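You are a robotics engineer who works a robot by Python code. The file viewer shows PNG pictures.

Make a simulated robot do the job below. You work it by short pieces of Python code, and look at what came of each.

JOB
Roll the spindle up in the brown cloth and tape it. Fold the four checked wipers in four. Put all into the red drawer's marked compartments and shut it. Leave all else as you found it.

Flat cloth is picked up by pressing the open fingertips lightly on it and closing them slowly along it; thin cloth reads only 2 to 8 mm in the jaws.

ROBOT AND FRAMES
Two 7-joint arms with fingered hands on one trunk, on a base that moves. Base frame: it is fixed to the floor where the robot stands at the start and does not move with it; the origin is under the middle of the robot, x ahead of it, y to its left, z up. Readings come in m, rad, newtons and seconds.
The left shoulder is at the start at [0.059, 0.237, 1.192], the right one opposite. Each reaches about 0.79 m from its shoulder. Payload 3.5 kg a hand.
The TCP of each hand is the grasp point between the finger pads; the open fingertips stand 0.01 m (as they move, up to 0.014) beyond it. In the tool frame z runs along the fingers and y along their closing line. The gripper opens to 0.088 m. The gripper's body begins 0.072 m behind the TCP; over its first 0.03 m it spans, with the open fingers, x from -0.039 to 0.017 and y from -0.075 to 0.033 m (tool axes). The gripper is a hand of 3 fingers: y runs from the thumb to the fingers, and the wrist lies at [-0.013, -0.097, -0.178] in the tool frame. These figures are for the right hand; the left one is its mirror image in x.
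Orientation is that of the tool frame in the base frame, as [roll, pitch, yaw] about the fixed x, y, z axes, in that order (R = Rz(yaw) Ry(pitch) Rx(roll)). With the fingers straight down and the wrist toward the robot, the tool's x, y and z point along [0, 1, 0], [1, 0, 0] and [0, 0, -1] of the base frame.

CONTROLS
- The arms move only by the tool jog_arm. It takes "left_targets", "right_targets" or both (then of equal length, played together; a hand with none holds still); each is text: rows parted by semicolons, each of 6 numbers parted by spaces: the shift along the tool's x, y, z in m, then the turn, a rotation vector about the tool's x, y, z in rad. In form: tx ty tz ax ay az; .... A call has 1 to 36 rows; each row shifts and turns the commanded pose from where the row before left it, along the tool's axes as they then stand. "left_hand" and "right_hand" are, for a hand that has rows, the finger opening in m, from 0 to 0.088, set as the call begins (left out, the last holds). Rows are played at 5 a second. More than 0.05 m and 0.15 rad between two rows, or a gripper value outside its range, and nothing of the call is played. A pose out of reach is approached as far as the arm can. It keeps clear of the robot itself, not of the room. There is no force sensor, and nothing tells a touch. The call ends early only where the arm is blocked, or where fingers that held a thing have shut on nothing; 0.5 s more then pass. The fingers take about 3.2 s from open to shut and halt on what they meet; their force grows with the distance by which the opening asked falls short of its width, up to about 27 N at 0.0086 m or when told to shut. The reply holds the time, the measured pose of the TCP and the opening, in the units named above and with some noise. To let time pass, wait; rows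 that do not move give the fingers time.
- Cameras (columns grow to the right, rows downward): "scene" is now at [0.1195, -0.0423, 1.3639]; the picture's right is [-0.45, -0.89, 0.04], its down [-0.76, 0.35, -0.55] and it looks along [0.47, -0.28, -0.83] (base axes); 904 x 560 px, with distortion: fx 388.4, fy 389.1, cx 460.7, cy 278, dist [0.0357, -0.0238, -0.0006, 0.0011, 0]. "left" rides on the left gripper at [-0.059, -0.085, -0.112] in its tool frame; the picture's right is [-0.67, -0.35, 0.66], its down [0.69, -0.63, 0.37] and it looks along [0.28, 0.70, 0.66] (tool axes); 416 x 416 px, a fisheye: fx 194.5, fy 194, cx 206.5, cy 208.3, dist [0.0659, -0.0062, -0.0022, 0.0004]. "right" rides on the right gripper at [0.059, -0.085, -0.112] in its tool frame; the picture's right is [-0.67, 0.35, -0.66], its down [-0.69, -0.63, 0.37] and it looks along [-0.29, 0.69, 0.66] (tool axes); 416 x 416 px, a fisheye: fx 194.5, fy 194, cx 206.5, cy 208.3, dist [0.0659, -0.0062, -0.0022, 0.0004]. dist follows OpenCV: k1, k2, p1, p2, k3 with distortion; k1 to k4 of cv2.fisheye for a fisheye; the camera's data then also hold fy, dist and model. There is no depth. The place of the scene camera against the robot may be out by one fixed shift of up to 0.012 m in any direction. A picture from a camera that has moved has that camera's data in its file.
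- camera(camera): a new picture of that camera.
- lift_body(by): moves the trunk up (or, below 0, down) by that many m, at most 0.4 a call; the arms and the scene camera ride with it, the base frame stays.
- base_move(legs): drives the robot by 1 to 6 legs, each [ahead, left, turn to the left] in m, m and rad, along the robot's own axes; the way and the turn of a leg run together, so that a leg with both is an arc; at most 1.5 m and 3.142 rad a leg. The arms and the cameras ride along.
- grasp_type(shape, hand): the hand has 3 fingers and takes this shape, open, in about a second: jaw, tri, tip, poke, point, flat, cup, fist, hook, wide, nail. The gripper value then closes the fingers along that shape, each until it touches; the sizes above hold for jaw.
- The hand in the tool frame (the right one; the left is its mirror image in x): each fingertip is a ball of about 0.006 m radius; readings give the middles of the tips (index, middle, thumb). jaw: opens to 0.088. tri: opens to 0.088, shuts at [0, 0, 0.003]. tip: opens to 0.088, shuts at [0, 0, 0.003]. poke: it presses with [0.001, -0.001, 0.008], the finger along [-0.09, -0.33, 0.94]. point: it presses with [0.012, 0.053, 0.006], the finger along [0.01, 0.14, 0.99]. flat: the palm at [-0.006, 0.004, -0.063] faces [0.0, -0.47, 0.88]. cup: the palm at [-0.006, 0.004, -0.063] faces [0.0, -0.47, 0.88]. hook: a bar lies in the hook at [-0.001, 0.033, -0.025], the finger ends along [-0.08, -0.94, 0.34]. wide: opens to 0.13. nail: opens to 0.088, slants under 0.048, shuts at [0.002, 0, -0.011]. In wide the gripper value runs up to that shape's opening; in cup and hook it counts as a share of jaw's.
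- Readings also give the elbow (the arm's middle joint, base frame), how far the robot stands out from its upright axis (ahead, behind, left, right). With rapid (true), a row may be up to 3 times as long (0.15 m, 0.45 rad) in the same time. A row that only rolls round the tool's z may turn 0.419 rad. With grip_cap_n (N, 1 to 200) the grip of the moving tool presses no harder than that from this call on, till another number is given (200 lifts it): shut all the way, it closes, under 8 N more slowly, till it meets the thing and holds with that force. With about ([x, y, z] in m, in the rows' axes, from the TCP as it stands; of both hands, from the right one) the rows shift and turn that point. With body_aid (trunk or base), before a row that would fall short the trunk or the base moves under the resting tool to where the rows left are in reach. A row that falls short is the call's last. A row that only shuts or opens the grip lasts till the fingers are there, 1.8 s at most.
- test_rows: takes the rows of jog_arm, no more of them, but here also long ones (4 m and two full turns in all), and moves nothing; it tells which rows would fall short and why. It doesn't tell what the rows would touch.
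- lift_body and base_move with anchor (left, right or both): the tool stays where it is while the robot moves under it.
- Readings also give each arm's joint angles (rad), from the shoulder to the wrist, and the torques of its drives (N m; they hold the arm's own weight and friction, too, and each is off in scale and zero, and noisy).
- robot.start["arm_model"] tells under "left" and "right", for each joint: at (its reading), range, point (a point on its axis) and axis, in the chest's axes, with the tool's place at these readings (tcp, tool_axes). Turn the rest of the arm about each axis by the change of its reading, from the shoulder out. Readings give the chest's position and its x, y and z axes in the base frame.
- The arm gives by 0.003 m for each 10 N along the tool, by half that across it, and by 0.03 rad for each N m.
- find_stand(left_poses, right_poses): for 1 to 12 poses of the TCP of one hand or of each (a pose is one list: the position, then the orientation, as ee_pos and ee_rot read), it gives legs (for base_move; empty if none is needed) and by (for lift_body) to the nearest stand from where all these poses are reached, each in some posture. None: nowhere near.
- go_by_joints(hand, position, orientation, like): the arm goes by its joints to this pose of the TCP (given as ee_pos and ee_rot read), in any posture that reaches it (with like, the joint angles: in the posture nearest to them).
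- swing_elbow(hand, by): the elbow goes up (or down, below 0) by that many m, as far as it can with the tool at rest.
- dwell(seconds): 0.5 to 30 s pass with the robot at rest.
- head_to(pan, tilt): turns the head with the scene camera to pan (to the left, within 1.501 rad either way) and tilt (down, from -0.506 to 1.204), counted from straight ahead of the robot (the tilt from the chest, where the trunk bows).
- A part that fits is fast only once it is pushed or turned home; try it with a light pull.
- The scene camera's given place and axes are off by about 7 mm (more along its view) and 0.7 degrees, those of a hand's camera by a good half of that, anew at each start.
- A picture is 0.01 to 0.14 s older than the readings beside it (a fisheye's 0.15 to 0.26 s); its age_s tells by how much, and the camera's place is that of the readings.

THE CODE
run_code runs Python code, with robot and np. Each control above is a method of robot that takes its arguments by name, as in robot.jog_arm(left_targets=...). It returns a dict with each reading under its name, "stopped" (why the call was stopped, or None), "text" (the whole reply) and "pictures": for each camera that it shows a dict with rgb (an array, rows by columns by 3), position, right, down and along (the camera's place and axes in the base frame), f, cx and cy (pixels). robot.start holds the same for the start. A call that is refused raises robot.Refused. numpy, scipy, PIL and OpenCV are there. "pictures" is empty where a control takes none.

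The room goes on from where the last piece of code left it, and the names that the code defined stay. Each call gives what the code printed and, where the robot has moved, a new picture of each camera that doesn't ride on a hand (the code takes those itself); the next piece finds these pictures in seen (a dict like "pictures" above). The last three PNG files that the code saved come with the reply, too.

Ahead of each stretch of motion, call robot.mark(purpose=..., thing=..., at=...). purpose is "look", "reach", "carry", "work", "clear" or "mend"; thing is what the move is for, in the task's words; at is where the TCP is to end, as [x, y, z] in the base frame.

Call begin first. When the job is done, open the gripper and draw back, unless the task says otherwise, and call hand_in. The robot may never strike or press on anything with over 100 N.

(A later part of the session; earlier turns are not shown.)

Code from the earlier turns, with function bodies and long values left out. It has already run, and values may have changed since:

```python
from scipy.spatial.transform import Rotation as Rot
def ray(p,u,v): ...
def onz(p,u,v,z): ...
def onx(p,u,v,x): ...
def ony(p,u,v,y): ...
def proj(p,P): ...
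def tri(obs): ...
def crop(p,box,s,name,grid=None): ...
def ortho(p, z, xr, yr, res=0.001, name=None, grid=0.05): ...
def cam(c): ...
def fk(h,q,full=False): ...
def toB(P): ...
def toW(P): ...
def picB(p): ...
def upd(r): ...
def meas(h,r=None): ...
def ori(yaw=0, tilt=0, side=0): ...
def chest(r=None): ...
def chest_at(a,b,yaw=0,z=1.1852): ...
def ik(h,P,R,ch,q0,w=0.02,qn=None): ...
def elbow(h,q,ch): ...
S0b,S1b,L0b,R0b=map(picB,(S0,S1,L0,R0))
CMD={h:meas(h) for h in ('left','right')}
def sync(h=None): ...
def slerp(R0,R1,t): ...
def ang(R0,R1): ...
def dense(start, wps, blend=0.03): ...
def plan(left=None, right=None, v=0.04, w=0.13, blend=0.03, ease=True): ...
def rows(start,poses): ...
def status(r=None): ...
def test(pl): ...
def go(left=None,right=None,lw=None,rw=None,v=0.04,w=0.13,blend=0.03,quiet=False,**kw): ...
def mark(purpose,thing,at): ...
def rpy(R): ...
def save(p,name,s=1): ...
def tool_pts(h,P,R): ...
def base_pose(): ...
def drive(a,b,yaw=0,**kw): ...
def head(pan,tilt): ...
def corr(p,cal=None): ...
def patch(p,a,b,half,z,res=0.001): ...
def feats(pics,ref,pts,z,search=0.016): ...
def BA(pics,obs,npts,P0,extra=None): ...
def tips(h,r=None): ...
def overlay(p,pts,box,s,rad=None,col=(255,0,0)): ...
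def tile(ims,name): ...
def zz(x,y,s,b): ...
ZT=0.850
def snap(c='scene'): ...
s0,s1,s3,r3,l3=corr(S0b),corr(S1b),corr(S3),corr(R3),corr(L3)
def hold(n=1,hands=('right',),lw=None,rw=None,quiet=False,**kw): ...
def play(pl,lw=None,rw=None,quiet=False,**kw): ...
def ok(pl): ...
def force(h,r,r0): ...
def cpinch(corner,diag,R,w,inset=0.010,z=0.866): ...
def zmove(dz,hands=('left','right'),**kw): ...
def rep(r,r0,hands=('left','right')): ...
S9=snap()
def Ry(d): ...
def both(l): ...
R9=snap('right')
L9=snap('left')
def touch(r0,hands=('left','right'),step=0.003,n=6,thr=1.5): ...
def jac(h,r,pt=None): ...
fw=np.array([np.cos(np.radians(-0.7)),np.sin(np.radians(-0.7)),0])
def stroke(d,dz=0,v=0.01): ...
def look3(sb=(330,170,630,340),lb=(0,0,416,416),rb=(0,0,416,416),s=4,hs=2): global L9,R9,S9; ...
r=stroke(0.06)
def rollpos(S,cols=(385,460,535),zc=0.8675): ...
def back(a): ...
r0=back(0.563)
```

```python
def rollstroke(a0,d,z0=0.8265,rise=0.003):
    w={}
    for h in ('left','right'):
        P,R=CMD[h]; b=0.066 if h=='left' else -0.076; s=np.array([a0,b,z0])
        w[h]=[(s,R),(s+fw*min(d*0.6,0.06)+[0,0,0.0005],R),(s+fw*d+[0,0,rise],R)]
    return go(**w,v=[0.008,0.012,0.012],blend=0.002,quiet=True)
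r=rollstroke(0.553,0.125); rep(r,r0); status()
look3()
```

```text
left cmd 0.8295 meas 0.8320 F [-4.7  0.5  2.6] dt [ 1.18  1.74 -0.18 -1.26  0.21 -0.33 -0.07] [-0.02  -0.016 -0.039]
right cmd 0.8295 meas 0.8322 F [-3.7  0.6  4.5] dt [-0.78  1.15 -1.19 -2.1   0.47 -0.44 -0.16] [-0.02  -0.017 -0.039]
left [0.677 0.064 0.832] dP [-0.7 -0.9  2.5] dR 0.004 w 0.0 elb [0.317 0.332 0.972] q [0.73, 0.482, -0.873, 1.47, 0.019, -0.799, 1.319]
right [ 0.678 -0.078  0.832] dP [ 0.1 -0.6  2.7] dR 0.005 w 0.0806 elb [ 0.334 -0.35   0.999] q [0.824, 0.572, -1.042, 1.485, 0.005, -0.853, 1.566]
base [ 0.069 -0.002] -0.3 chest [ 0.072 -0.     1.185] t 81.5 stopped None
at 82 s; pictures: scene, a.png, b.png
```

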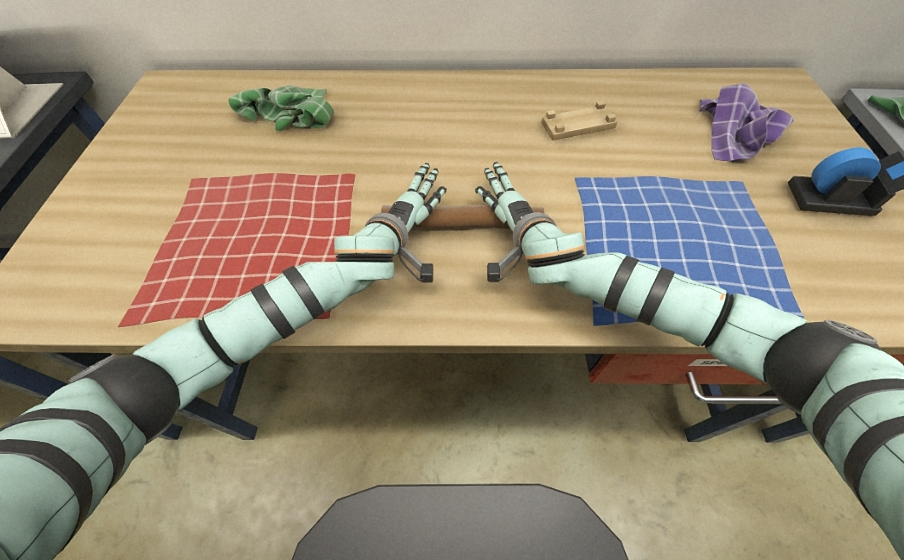

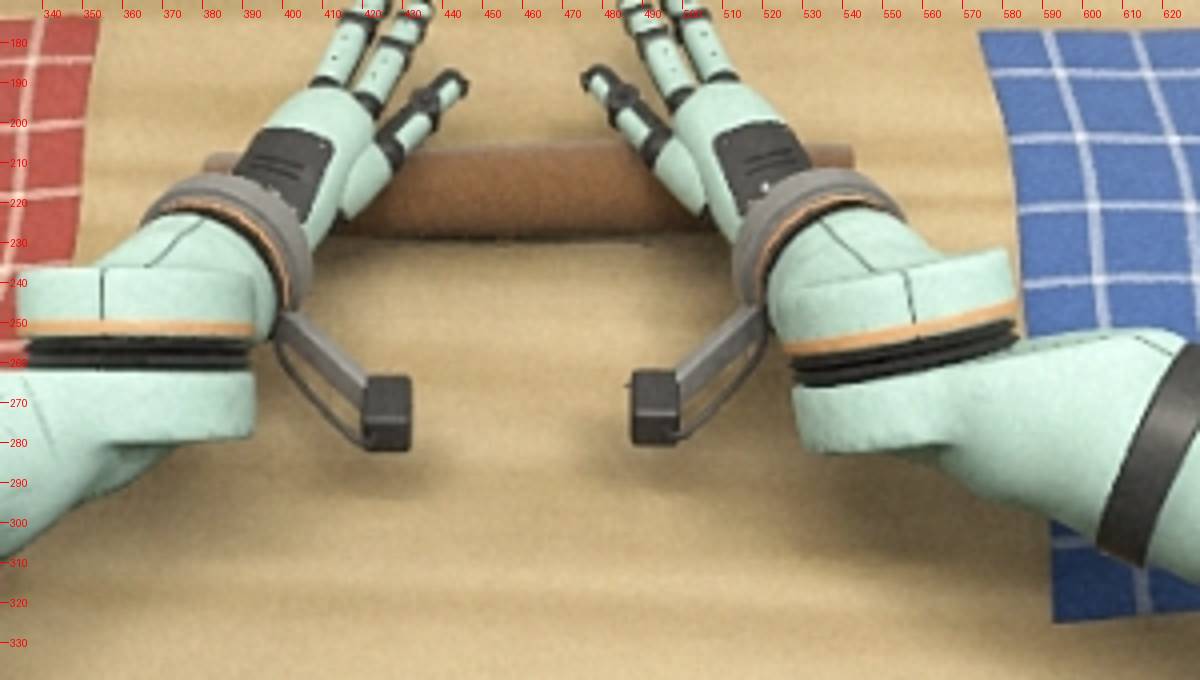

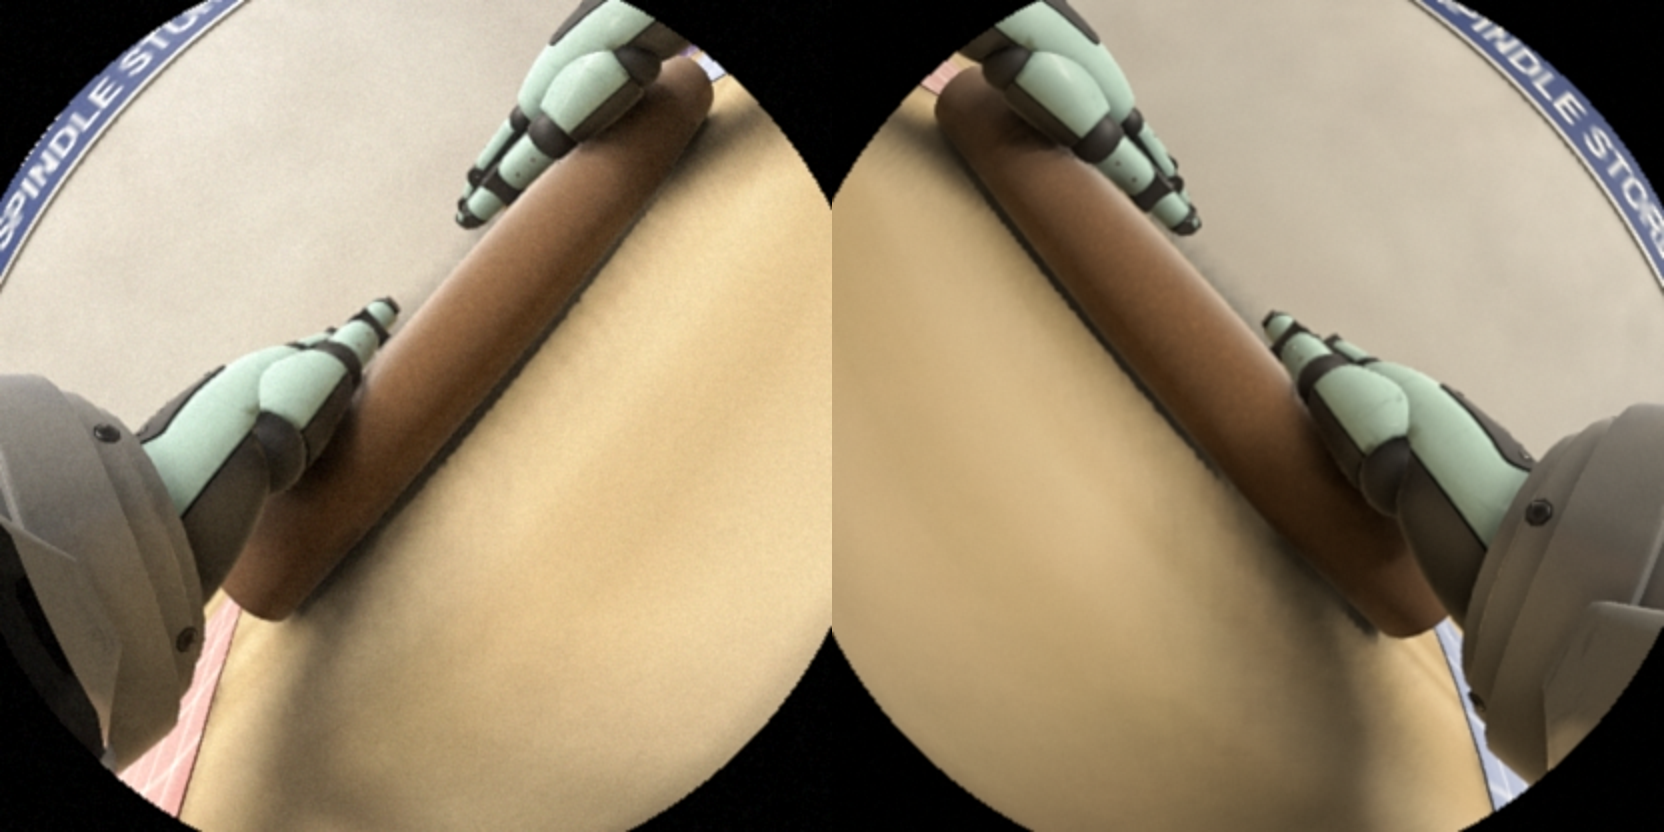

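```python
r0=back(0.607); status()
look3()
ortho(S9,0.868,(0.56,0.76),(-0.2,0.2),0.0004,'c.png',0.02)
```

```text
left [0.607 0.065 0.848] dP [-0.1 -0.6  1.7] dR 0.001 w 0.0 elb [0.277 0.36  0.954] q [0.574, 0.55, -0.862, 1.801, 0.028, -1.016, 1.353]
right [ 0.607 -0.077  0.846] dP [-0.3 -1.1  0.1] dR 0.004 w 0.0806 elb [ 0.297 -0.38   0.982] q [0.681, 0.648, -1.019, 1.812, 0.019, -1.082, 1.588]
base [ 0.069 -0.002] -0.3 chest [0.073 0.    1.185] t 86.9 stopped None
at 87 s; pictures: scene, a.png, b.png, c.png
```

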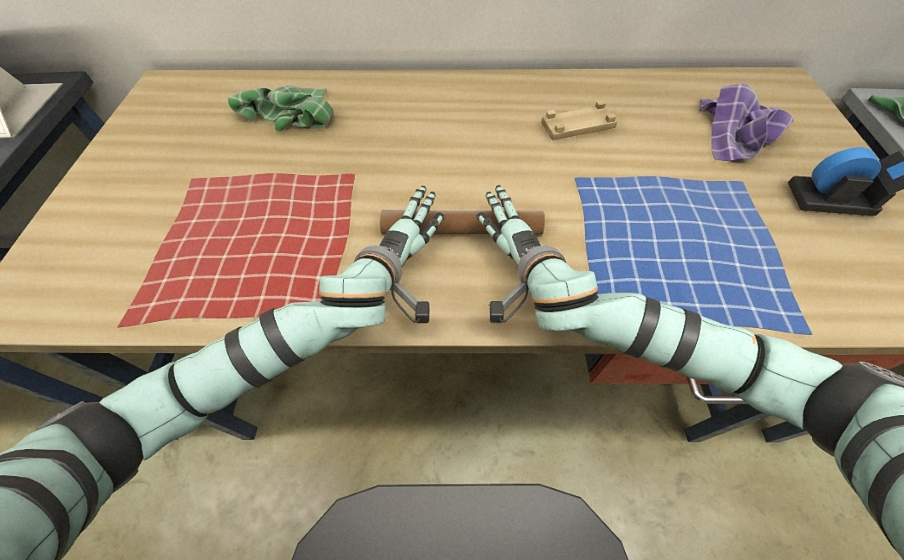

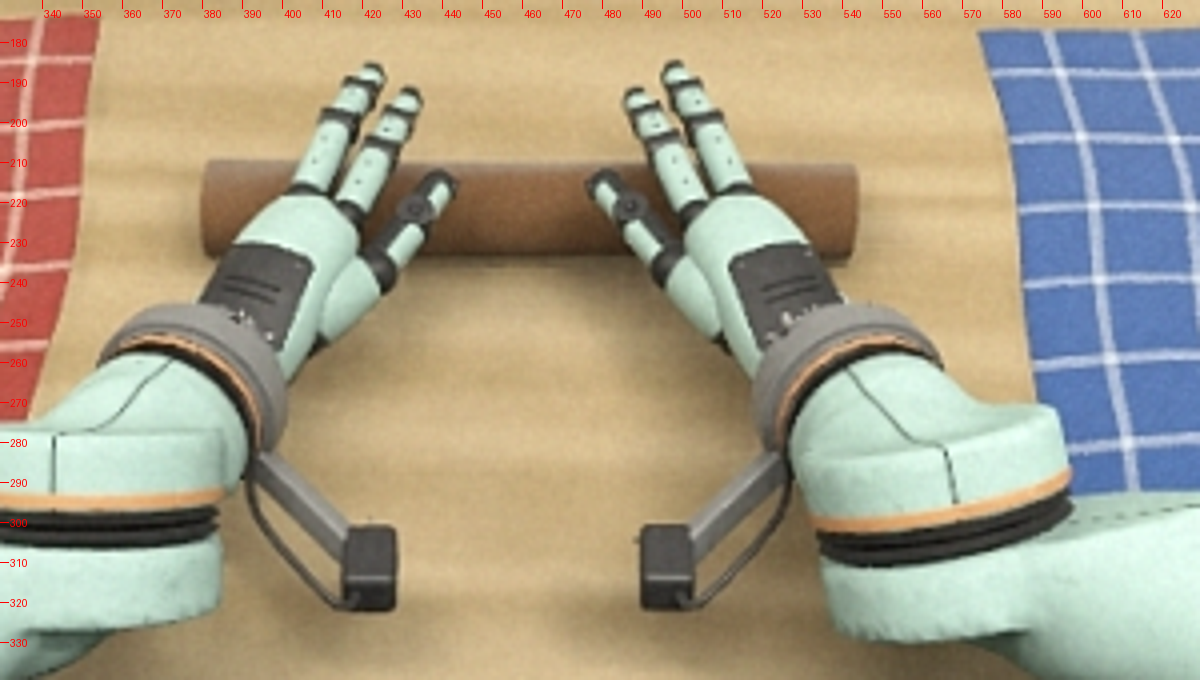

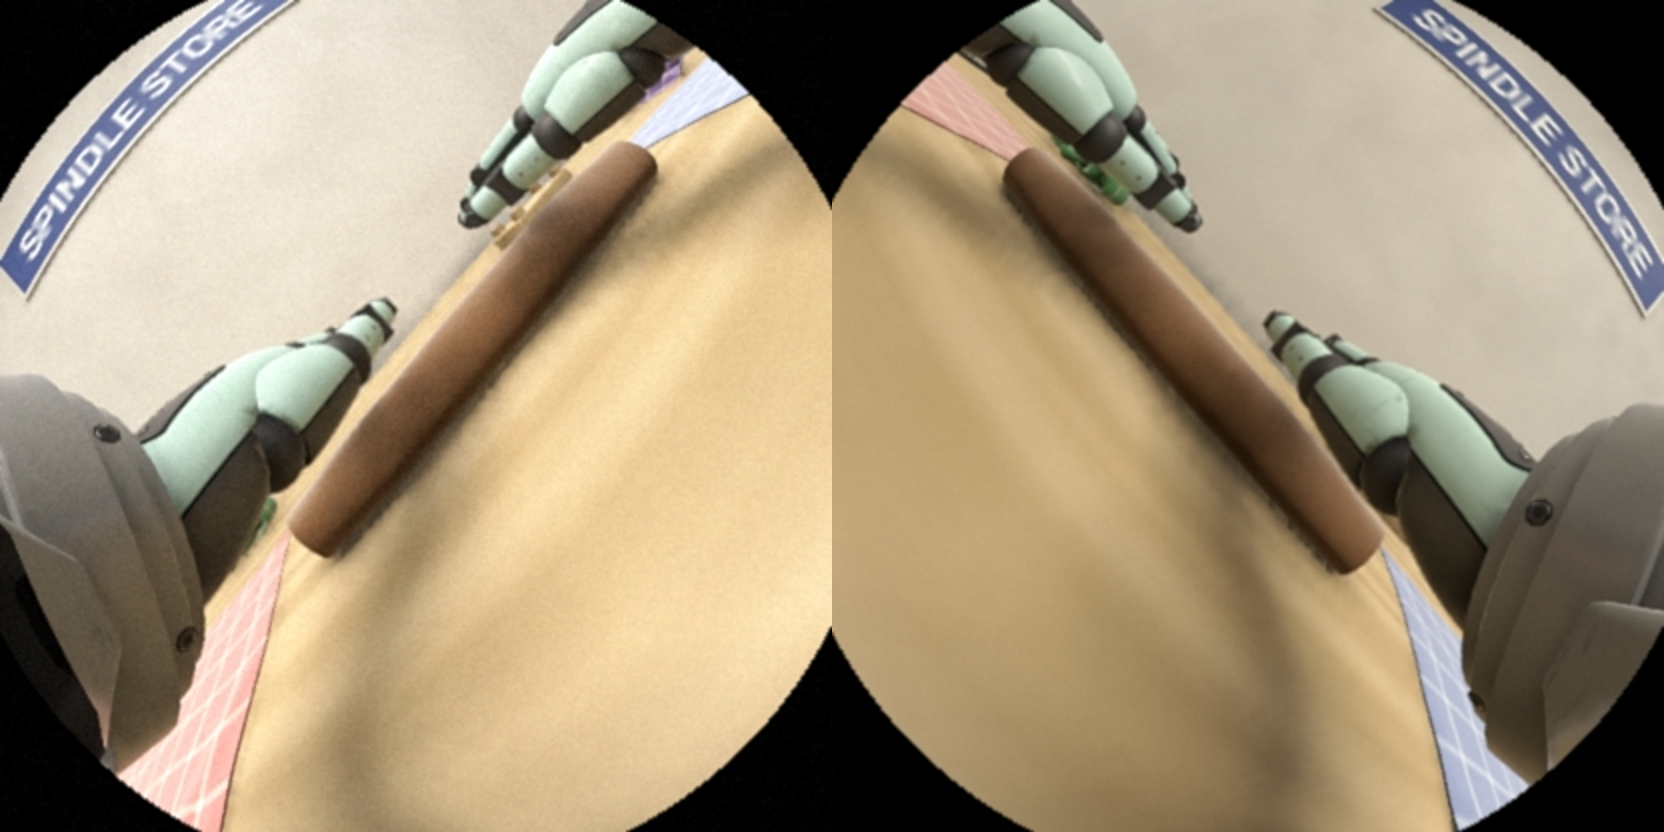

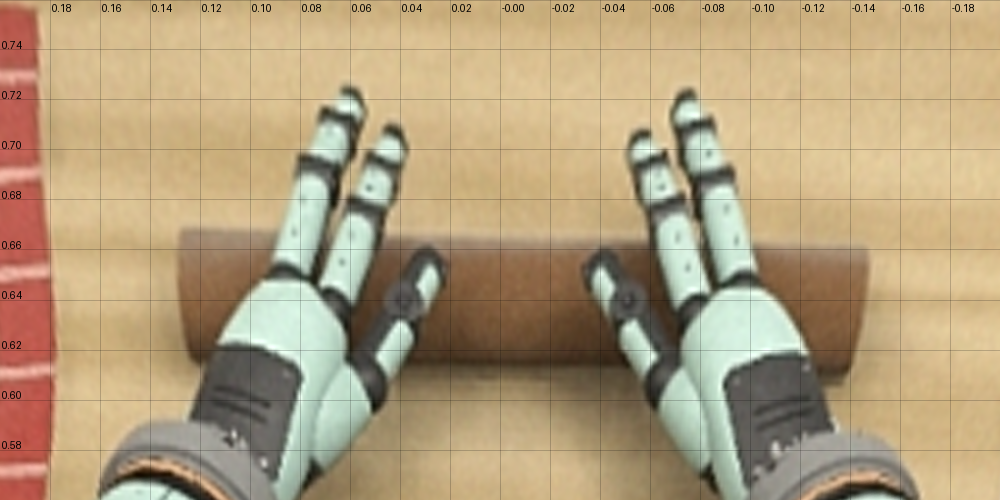

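```python
r=rollstroke(0.590,0.115,z0=0.827); rep(r,r0); status()
look3((340,170,600,290),s=5)
```

```text
left cmd 0.8300 meas 0.8308 F [-8.3  2.9  1.5] dt [ 2.98  0.39  0.58 -0.44  0.09 -0.04 -0.02] [-0.02  -0.016 -0.039]
right cmd 0.8300 meas 0.8305 F [-4.2 -0.7  1.8] dt [ 1.02 -0.15  0.04 -0.75  0.19 -0.26 -0.05] [-0.02  -0.017 -0.04 ]
left [0.705 0.064 0.831] dP [-0.  -0.2  0.8] dR 0.002 w 0.0 elb [0.336 0.321 0.986] q [0.808, 0.464, -0.904, 1.339, 0.017, -0.723, 1.333]
right [ 0.704 -0.079  0.831] dP [-0.5 -1.1  0.5] dR 0.002 w 0.0806 elb [ 0.346 -0.336  1.005] q [0.874, 0.536, -1.044, 1.358, -0.002, -0.768, 1.545]
base [ 0.069 -0.002] -0.3 chest [0.073 0.    1.185] t 90.1 stopped None
at 90 s; pictures: scene, a.png, b.png
```

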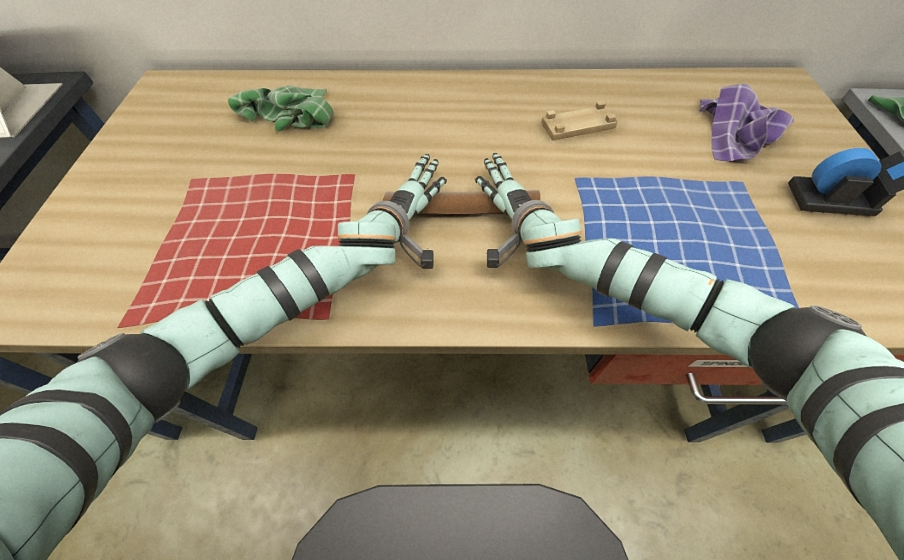

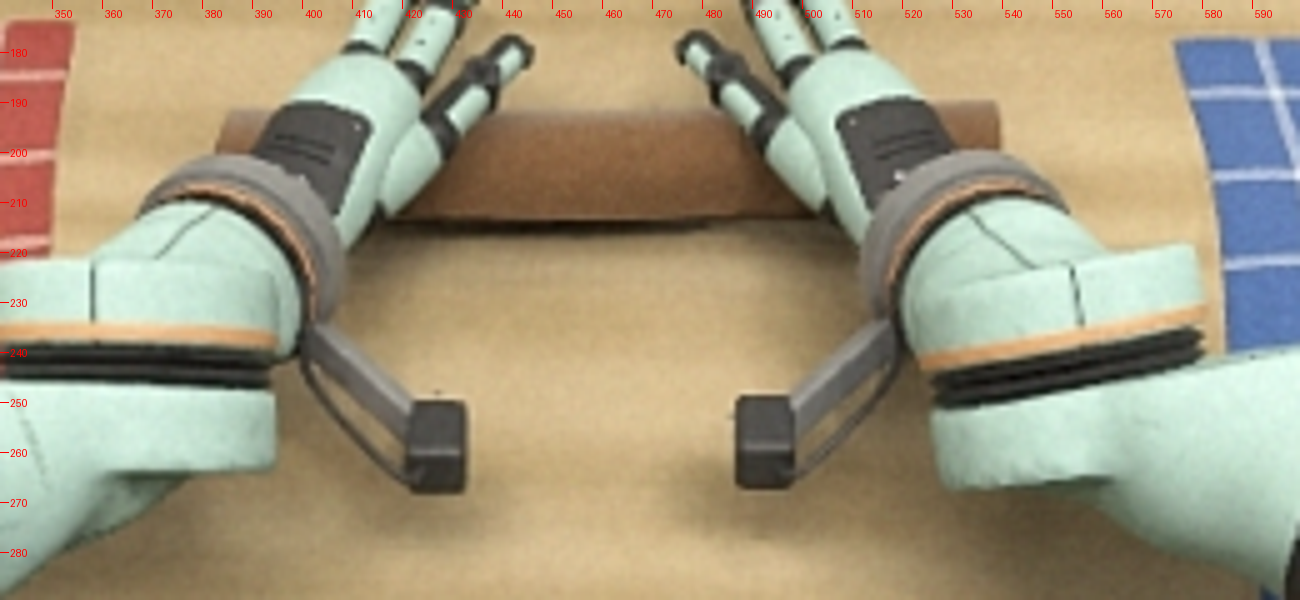

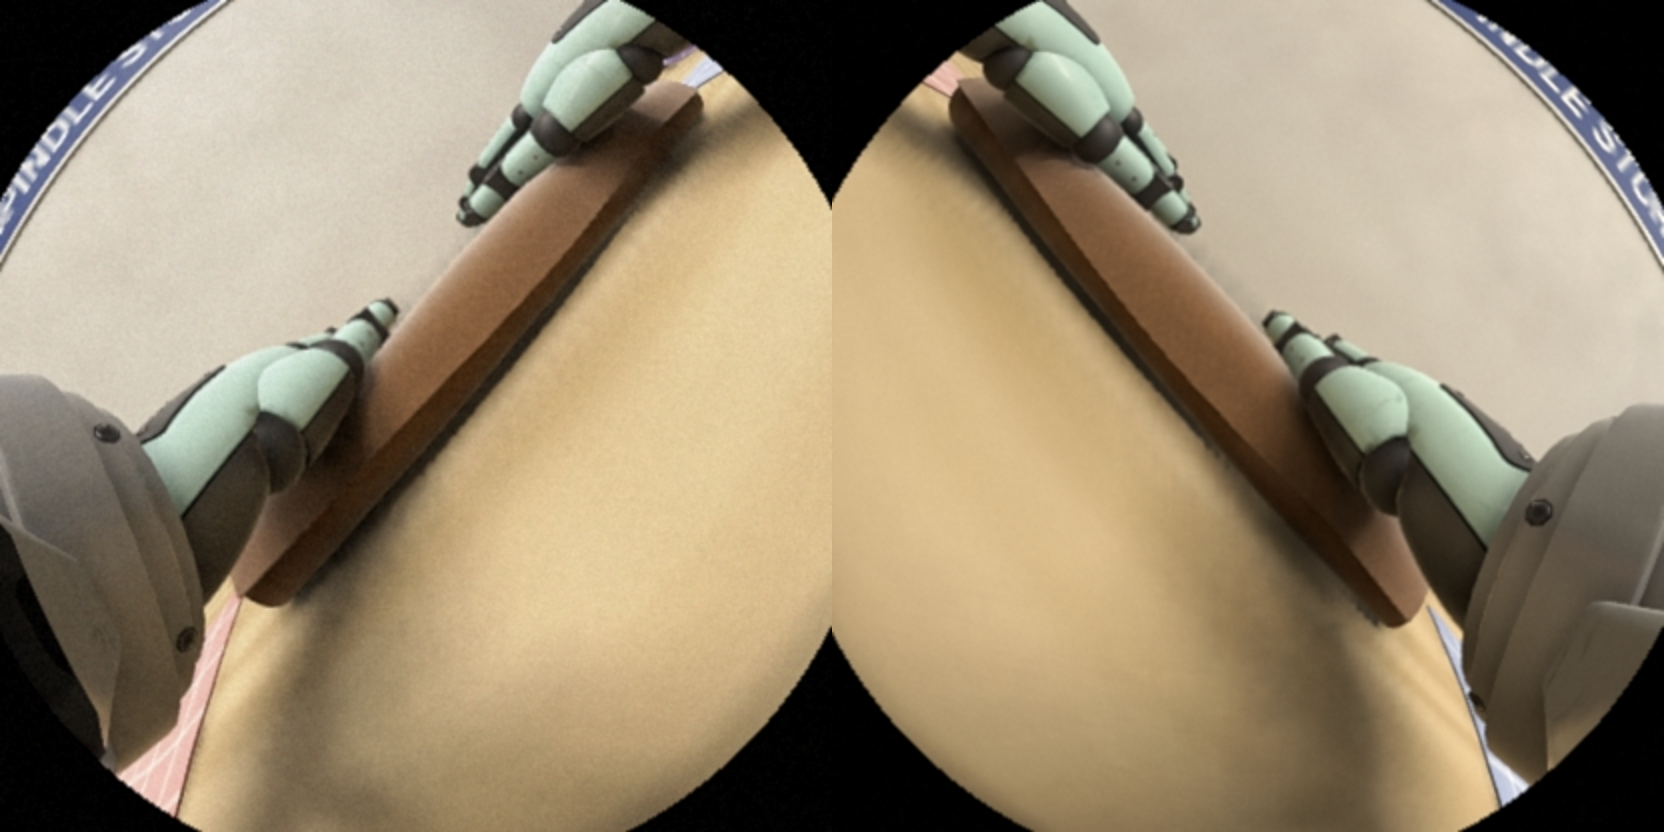

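```python
tile([overlay(s0,[],(520,25,580,85),10),overlay(corr(R0b),[],(300,135,360,195),10)],'a.png')
tile([overlay(s3,[],(815,145,875,205),10),overlay(S9,[],(844,135,904,215),8)],'b.png')
```

```text
at 90 s; pictures: a.png, b.png
```

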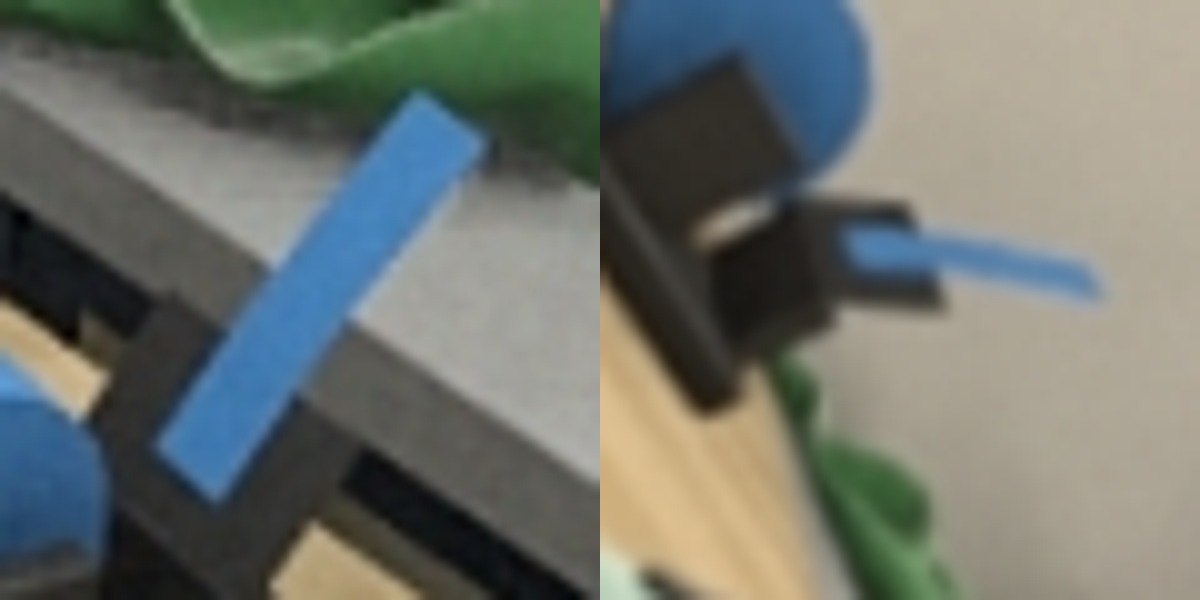

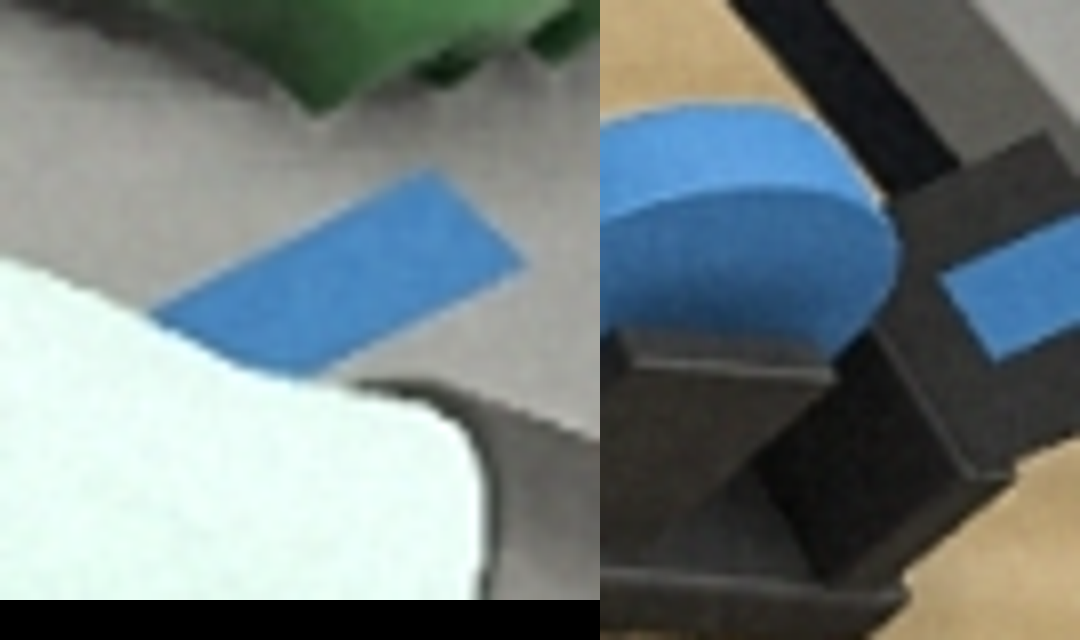

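```python
r0c=corr(R0b)
Tf,e1=tri([(s0,*zz(420,90,10,(520,25))),(r0c,*zz(488,262,10,(300,135))),(s3,*zz(432,168,10,(815,145)))])
Tn,e2=tri([(s0,*zz(492,145,10,(520,25))),(r0c,*zz(508,300,10,(300,135))),(s3,*zz(530,262,10,(815,145)))])
Bf,e3=tri([(s0,*zz(155,452,10,(520,25))),(r0c,*zz(240,228,10,(300,135))),(S9,*zz(340,278,8,(844,135)))])
Bn,e4=tri([(s0,*zz(217,505,10,(520,25))),(r0c,*zz(250,268,10,(300,135))),(S9,*zz(396,363,8,(844,135)))])
print(Tf,e1,Tn,e2,Bf,e3,Bn,e4,sep='\n')
Tt=(Tf+Tn)/2;Tb=(Bf+Bn)/2; e=(Tt-Tb); print('len',np.linalg.norm(e),'dir',e/np.linalg.norm(e),'w',Tf-Tn,Bf-Bn)
print('ramp top',tri([(s0,*zz(165,295,10,(520,25))),(r0c,*zz(310,205,10,(300,135))),(S9,*zz(445,132,8,(844,135)))]),tri([(s0,*zz(360,450,10,(520,25))),(r0c,*zz(345,308,10,(300,135)))]))
print('base corners',[onz(s0,u,v,ZT) for u,v in [(500,119.5),(546,104.5),(484,102)]])
```

```text
[ 0.691 -0.752  0.976]
[0.0009, 0.0014, 0.0005]
[ 0.667 -0.75   0.976]
[0.0011, 0.0011, 0.0005]
[ 0.698 -0.703  0.913]
[0.0006, 0.0012, 0.0007]
[ 0.676 -0.702  0.912]
[0.0005, 0.0011, 0.001]
len 0.0801822333291401 dir [-0.099 -0.603  0.792] w [ 0.023 -0.002  0.   ] [ 0.022 -0.001  0.001]
ramp top (array([ 0.719, -0.72 ,  0.934]), [0.0009, 0.0002, 0.0007]) (array([ 0.65 , -0.712,  0.933]), [0.0009, 0.0009])
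base corners [array([ 0.67 , -0.594,  0.85 ]), array([ 0.657, -0.717,  0.85 ]), array([ 0.741, -0.604,  0.85 ])]
at 90 s; pictures: none, as the robot has not moved
```

```python
mark('clear','brown cloth',[0.68,-0.12,0.93])
Pl,Rl=CMD['left'];Pr,Rr=CMD['right']
go(left=[(Pl+[0,0,0.012],Rl),(Pl+[0,0,0.04],Rl),(np.array([0.62,0.10,0.93]),ori(-30,28))],right=[(Pr+[0,0,0.012],Rr),(Pr+[0,0,0.04],Rr),(np.array([0.62,-0.20,0.99]),ori(45,30))],v=[0.005,0.015,0.04],blend=0.01)
look3((340,150,600,270),s=5)
print('handle',tri([(s0,499,287),(s3,677,451)]),tri([(s0,559,255),(s3,769,433)]))
```

```text
left [0.62  0.099 0.931] dP [-0.1 -0.8  1.1] dR 0.002 w 0.0 elb [0.317 0.434 1.056] q [0.831, 0.915, -0.939, 1.934, 0.48, -0.801, 1.168]
right [ 0.619 -0.2    0.99 ] dP [-0.8 -0.1  0.1] dR 0.003 w 0.0806 elb [ 0.293 -0.489  1.213] q [1.318, 1.384, -1.52, 1.862, 0.471, 0.035, 1.052]
base [ 0.069 -0.002] -0.3 chest [ 0.073 -0.001  1.184] t 93.4 stopped None
handle (array([ 0.38 , -0.375,  0.744]), [0.0007, 0.0007]) (array([ 0.375, -0.532,  0.735]), [0.0024, 0.0024])
at 93 s; pictures: scene, a.png, b.png
```

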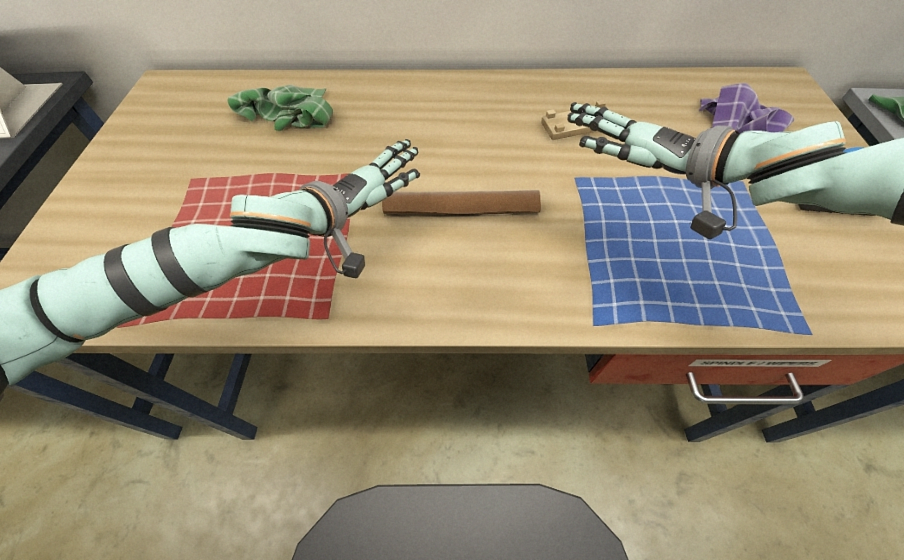

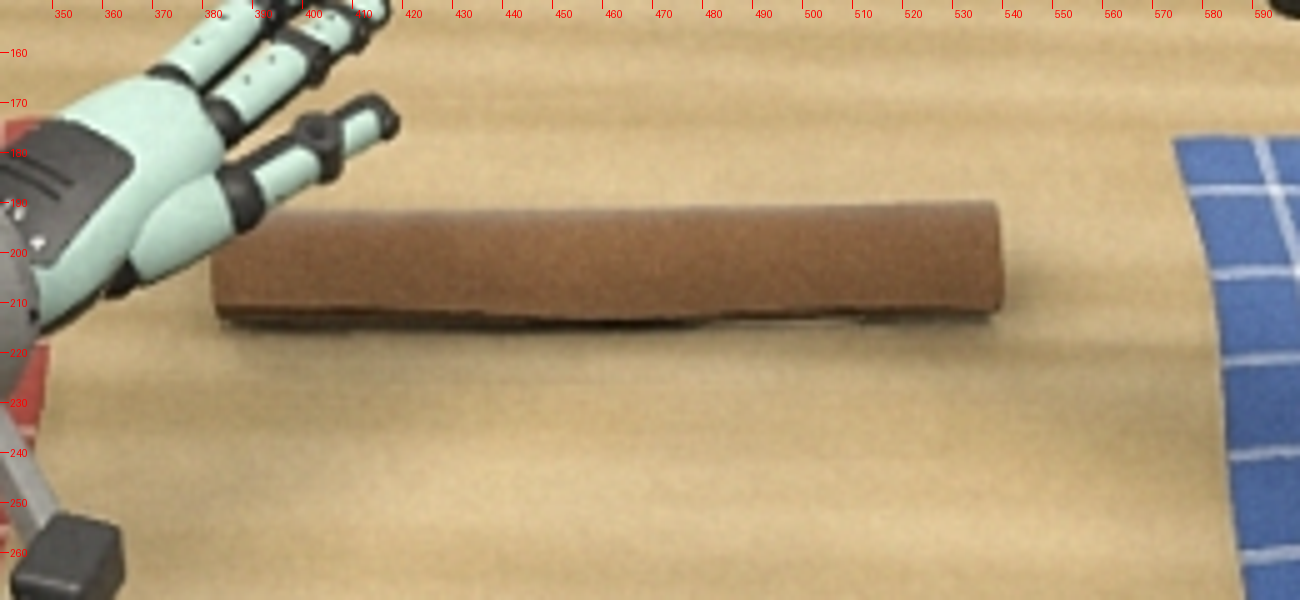

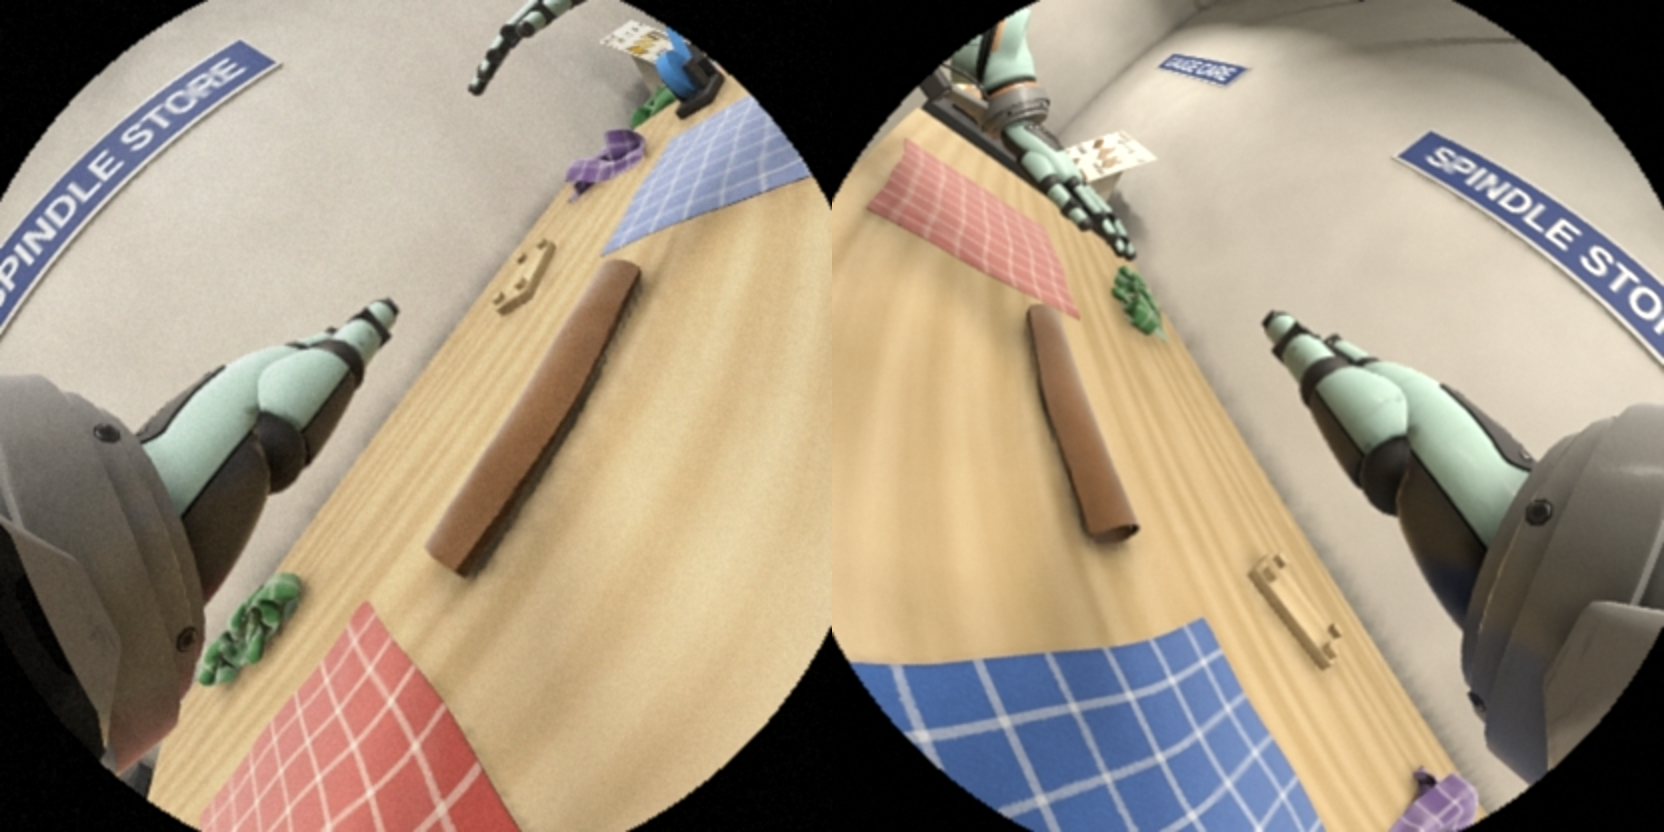

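```python
sdir=-e/np.linalg.norm(e); wdir=(Tf-Tn+Bf-Bn); wdir-=sdir*(wdir@sdir); wdir/=np.linalg.norm(wdir)
xt=-wdir; yt=np.cross(sdir,xt); Rt=np.stack([xt,yt,sdir],1); print(Rt)
Gt=Tt+sdir*0.013
for a,b in ((0.13,-0.45),(0.13,-0.52),(0.13,-0.38)):
    for phi in (0,15):
        q,e1,e2=ik('right',Gt,Rt@Rot.from_euler('y',-phi,degrees=True).as_matrix(),chest_at(a,b),np.array([0.6,0.9,-0.6,1.2,1.2,-1.5,0.0])); print(a,b,phi,q,round(e1,4),round(e2,4),elbow('right',q,chest_at(a,b)))
mark('reach','tape',Gt)
drive(0.13,-0.47,0)
look3((600,100,850,280),s=5)
```

```text
[[-0.994  0.041  0.099]
 [ 0.093  0.793  0.603]
 [-0.054  0.608 -0.792]]
0.13 -0.45 0 [ 0.814  0.68   0.061  0.86   2.59  -2.138 -0.796] 0.0 0.0004 [ 0.396 -0.848  1.036]
0.13 -0.45 15 [ 0.612  0.637  0.187  1.189  2.386 -1.835 -0.973] 0.0 0.0002 [ 0.351 -0.853  0.993]
0.13 -0.52 0 [ 0.755  0.592  0.012  1.09   2.449 -1.92  -0.778] 0.0 0.0003 [ 0.388 -0.898  1.01 ]
0.13 -0.52 15 [ 0.584  0.551  0.104  1.367  2.238 -1.651 -0.94 ] 0.0 0.0002 [ 0.347 -0.901  0.974]
0.13 -0.38 0 [ 1.068  0.742  0.261  0.283  2.532 -2.533 -0.845] 0.0003 0.0017 [ 0.432 -0.778  1.106]
0.13 -0.38 15 [ 0.696  0.731  0.242  0.908  2.517 -2.056 -1.011] 0.0 0.0003 [ 0.365 -0.802  1.025]
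left [ 0.681 -0.365  0.931] dP [0. 0. 0.] dR 0.000 w 0.0 elb [ 0.378 -0.031  1.056] q [0.829, 0.913, -0.939, 1.932, 0.48, -0.799, 1.168]
right [ 0.681 -0.664  0.99 ] dP [0. 0. 0.] dR 0.000 w 0.0806 elb [ 0.356 -0.954  1.213] q [1.318, 1.384, -1.52, 1.862, 0.471, 0.035, 1.052]
base [ 0.135 -0.468] 0.2 chest [ 0.135 -0.466  1.184] t 96.7 stopped None
at 97 s; pictures: scene, a.png, b.png
```

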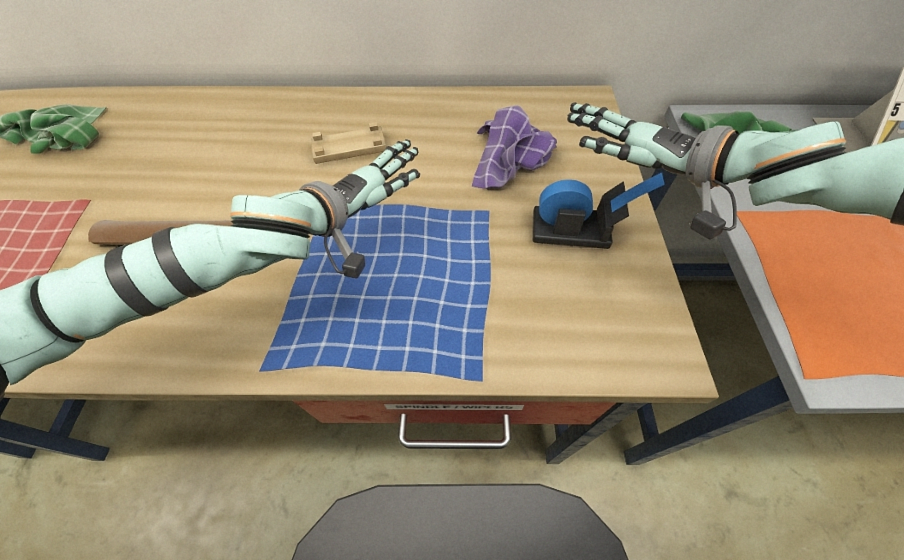

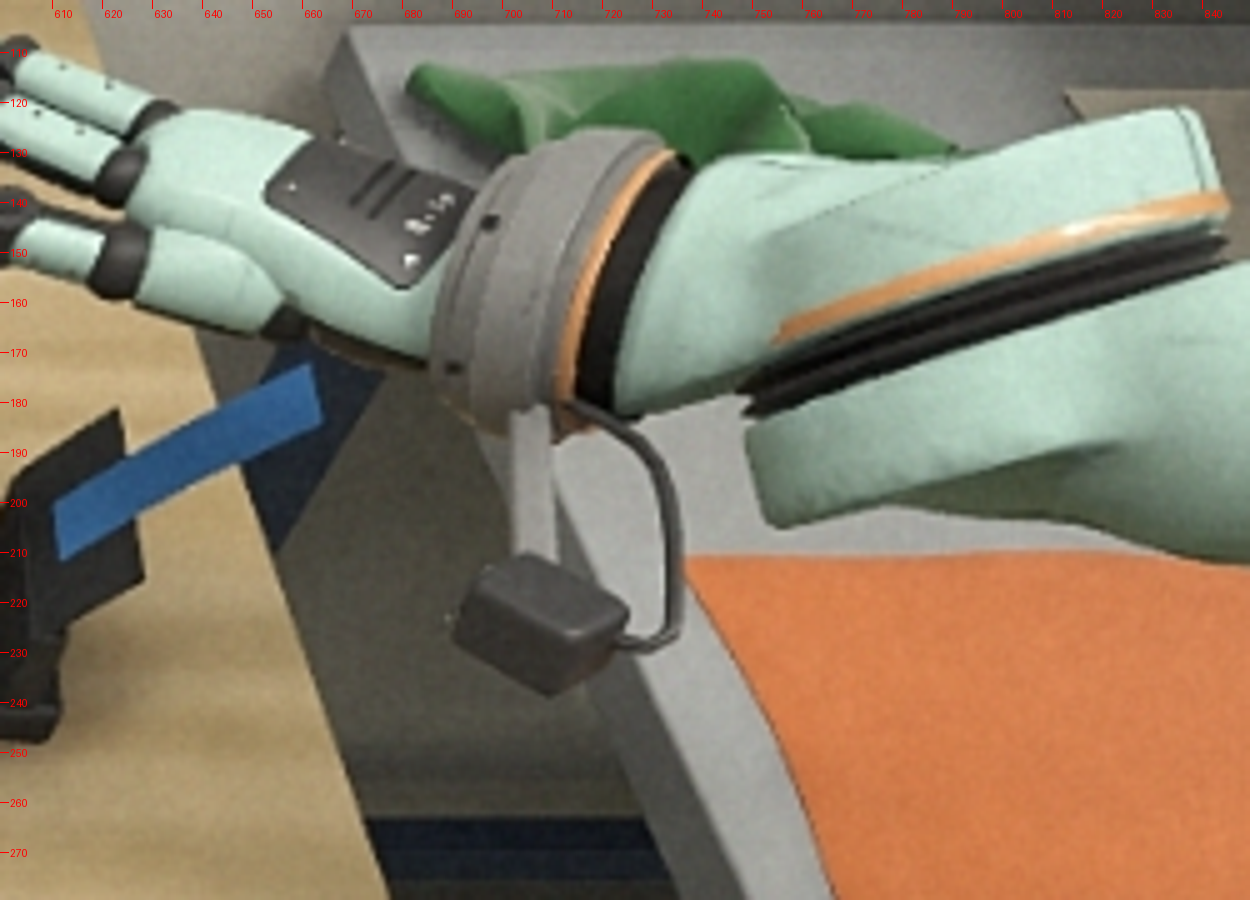

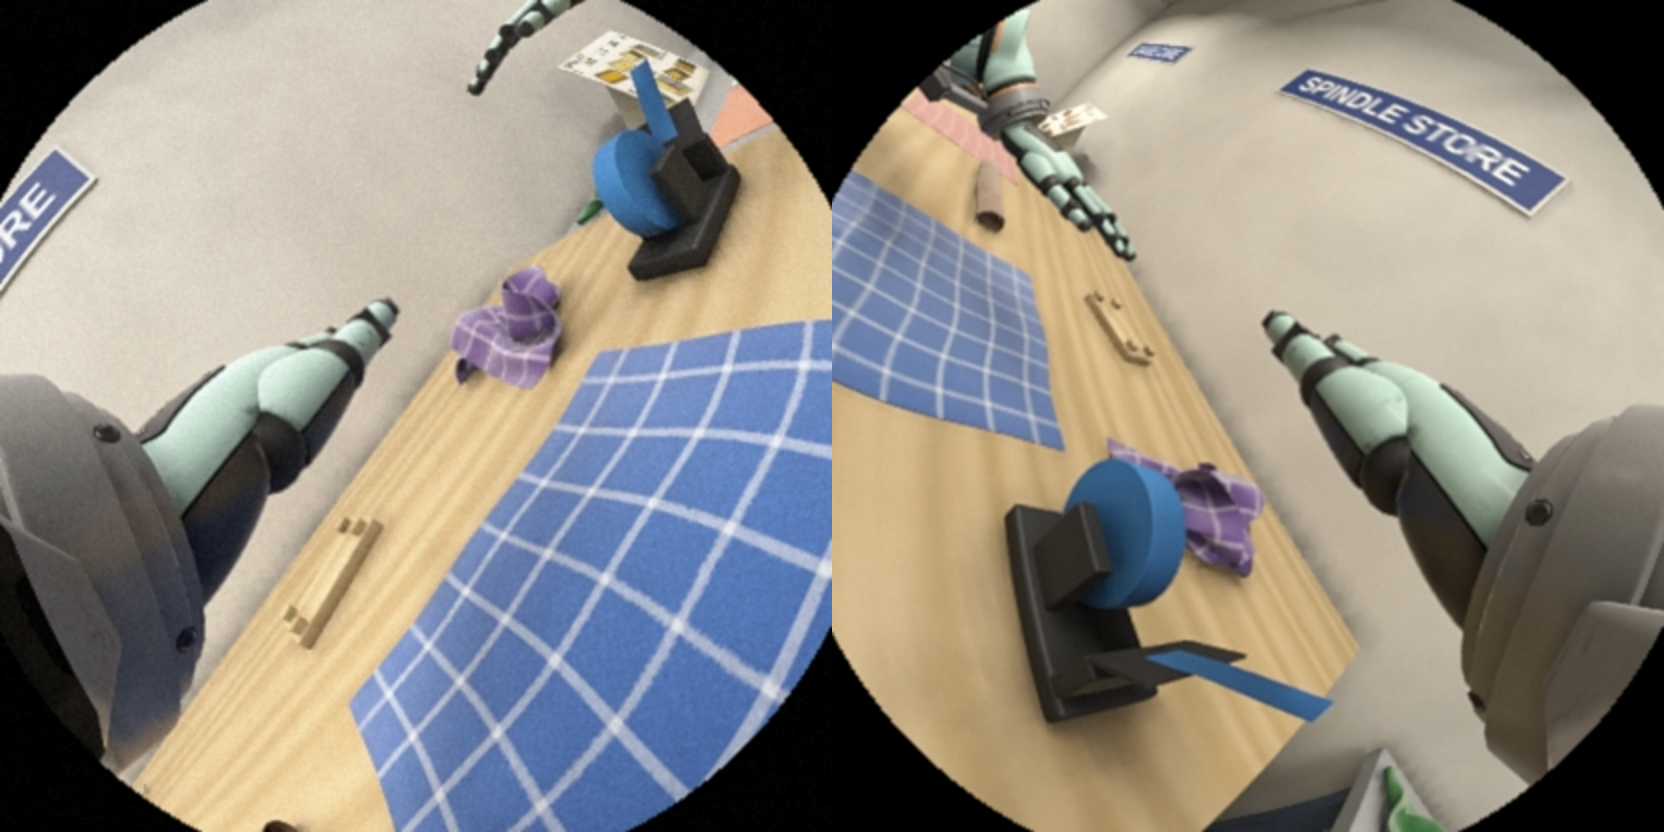

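```python
Tf2,e1=tri([(S9,661.6,172),(R9,251.3,351),(s0,*zz(420,90,10,(520,25)))]);Tn2,e2=tri([(S9,664,184),(R9,240.3,360.5),(s0,*zz(492,145,10,(520,25)))])
print(Tf2,e1,Tn2,e2)
Tt=(Tf2+Tn2)/2; Gt=Tt+sdir*0.012
pre=Gt-sdir*0.055
pl=ok(plan(right=[(pre+[0,0.03,0.005],slerp(CMD['right'][1],Rt,0.7)),(pre,Rt)]))
play(pl)
upd(robot.grasp_type(shape='jaw',hand='right'))
status()
look3((560,80,860,280),s=4)
```

```text
[ 0.694 -0.756  0.974] [0.0006, 0.0003, 0.0003] [ 0.669 -0.752  0.975] [0.0008, 0.0005, 0.0007]
7 rows: every row is in reach
right fingertips at the last pose, as now bent (base frame): [[0.767, -0.624, 1.074], [0.785, -0.613, 1.076], [0.745, -0.663, 1.066]]
left [ 0.682 -0.365  0.931] dP [ 0.2  0.6 -0.2] dR 0.002 w 0.0 elb [ 0.378 -0.031  1.056] q [0.829, 0.913, -0.939, 1.934, 0.478, -0.801, 1.168]
right [ 0.677 -0.78   1.009] dP [ 0.  0. -0.] dR 0.003 w 0.0806 elb [ 0.4   -0.919  1.2  ] q [1.408, 1.192, -1.773, 0.932, -0.319, 1.716, 0.59]
base [ 0.135 -0.468] 0.2 chest [ 0.136 -0.465  1.184] t 98.4 stopped None
left [ 0.681 -0.364  0.931] dP [-0.1  0.7  0. ] dR 0.002 w 0.0 elb [ 0.378 -0.031  1.056] q [0.829, 0.913, -0.939, 1.934, 0.478, -0.801, 1.168]
right [ 0.677 -0.78   1.009] dP [-0.1  0.6  0.1] dR 0.005 w 0.0823 elb [ 0.401 -0.918  1.2  ] q [1.408, 1.192, -1.773, 0.934, -0.318, 1.712, 0.593]
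base [ 0.135 -0.468] 0.2 chest [ 0.135 -0.465  1.184] t 99.3 stopped None
at 99 s; pictures: scene, a.png, b.png
```

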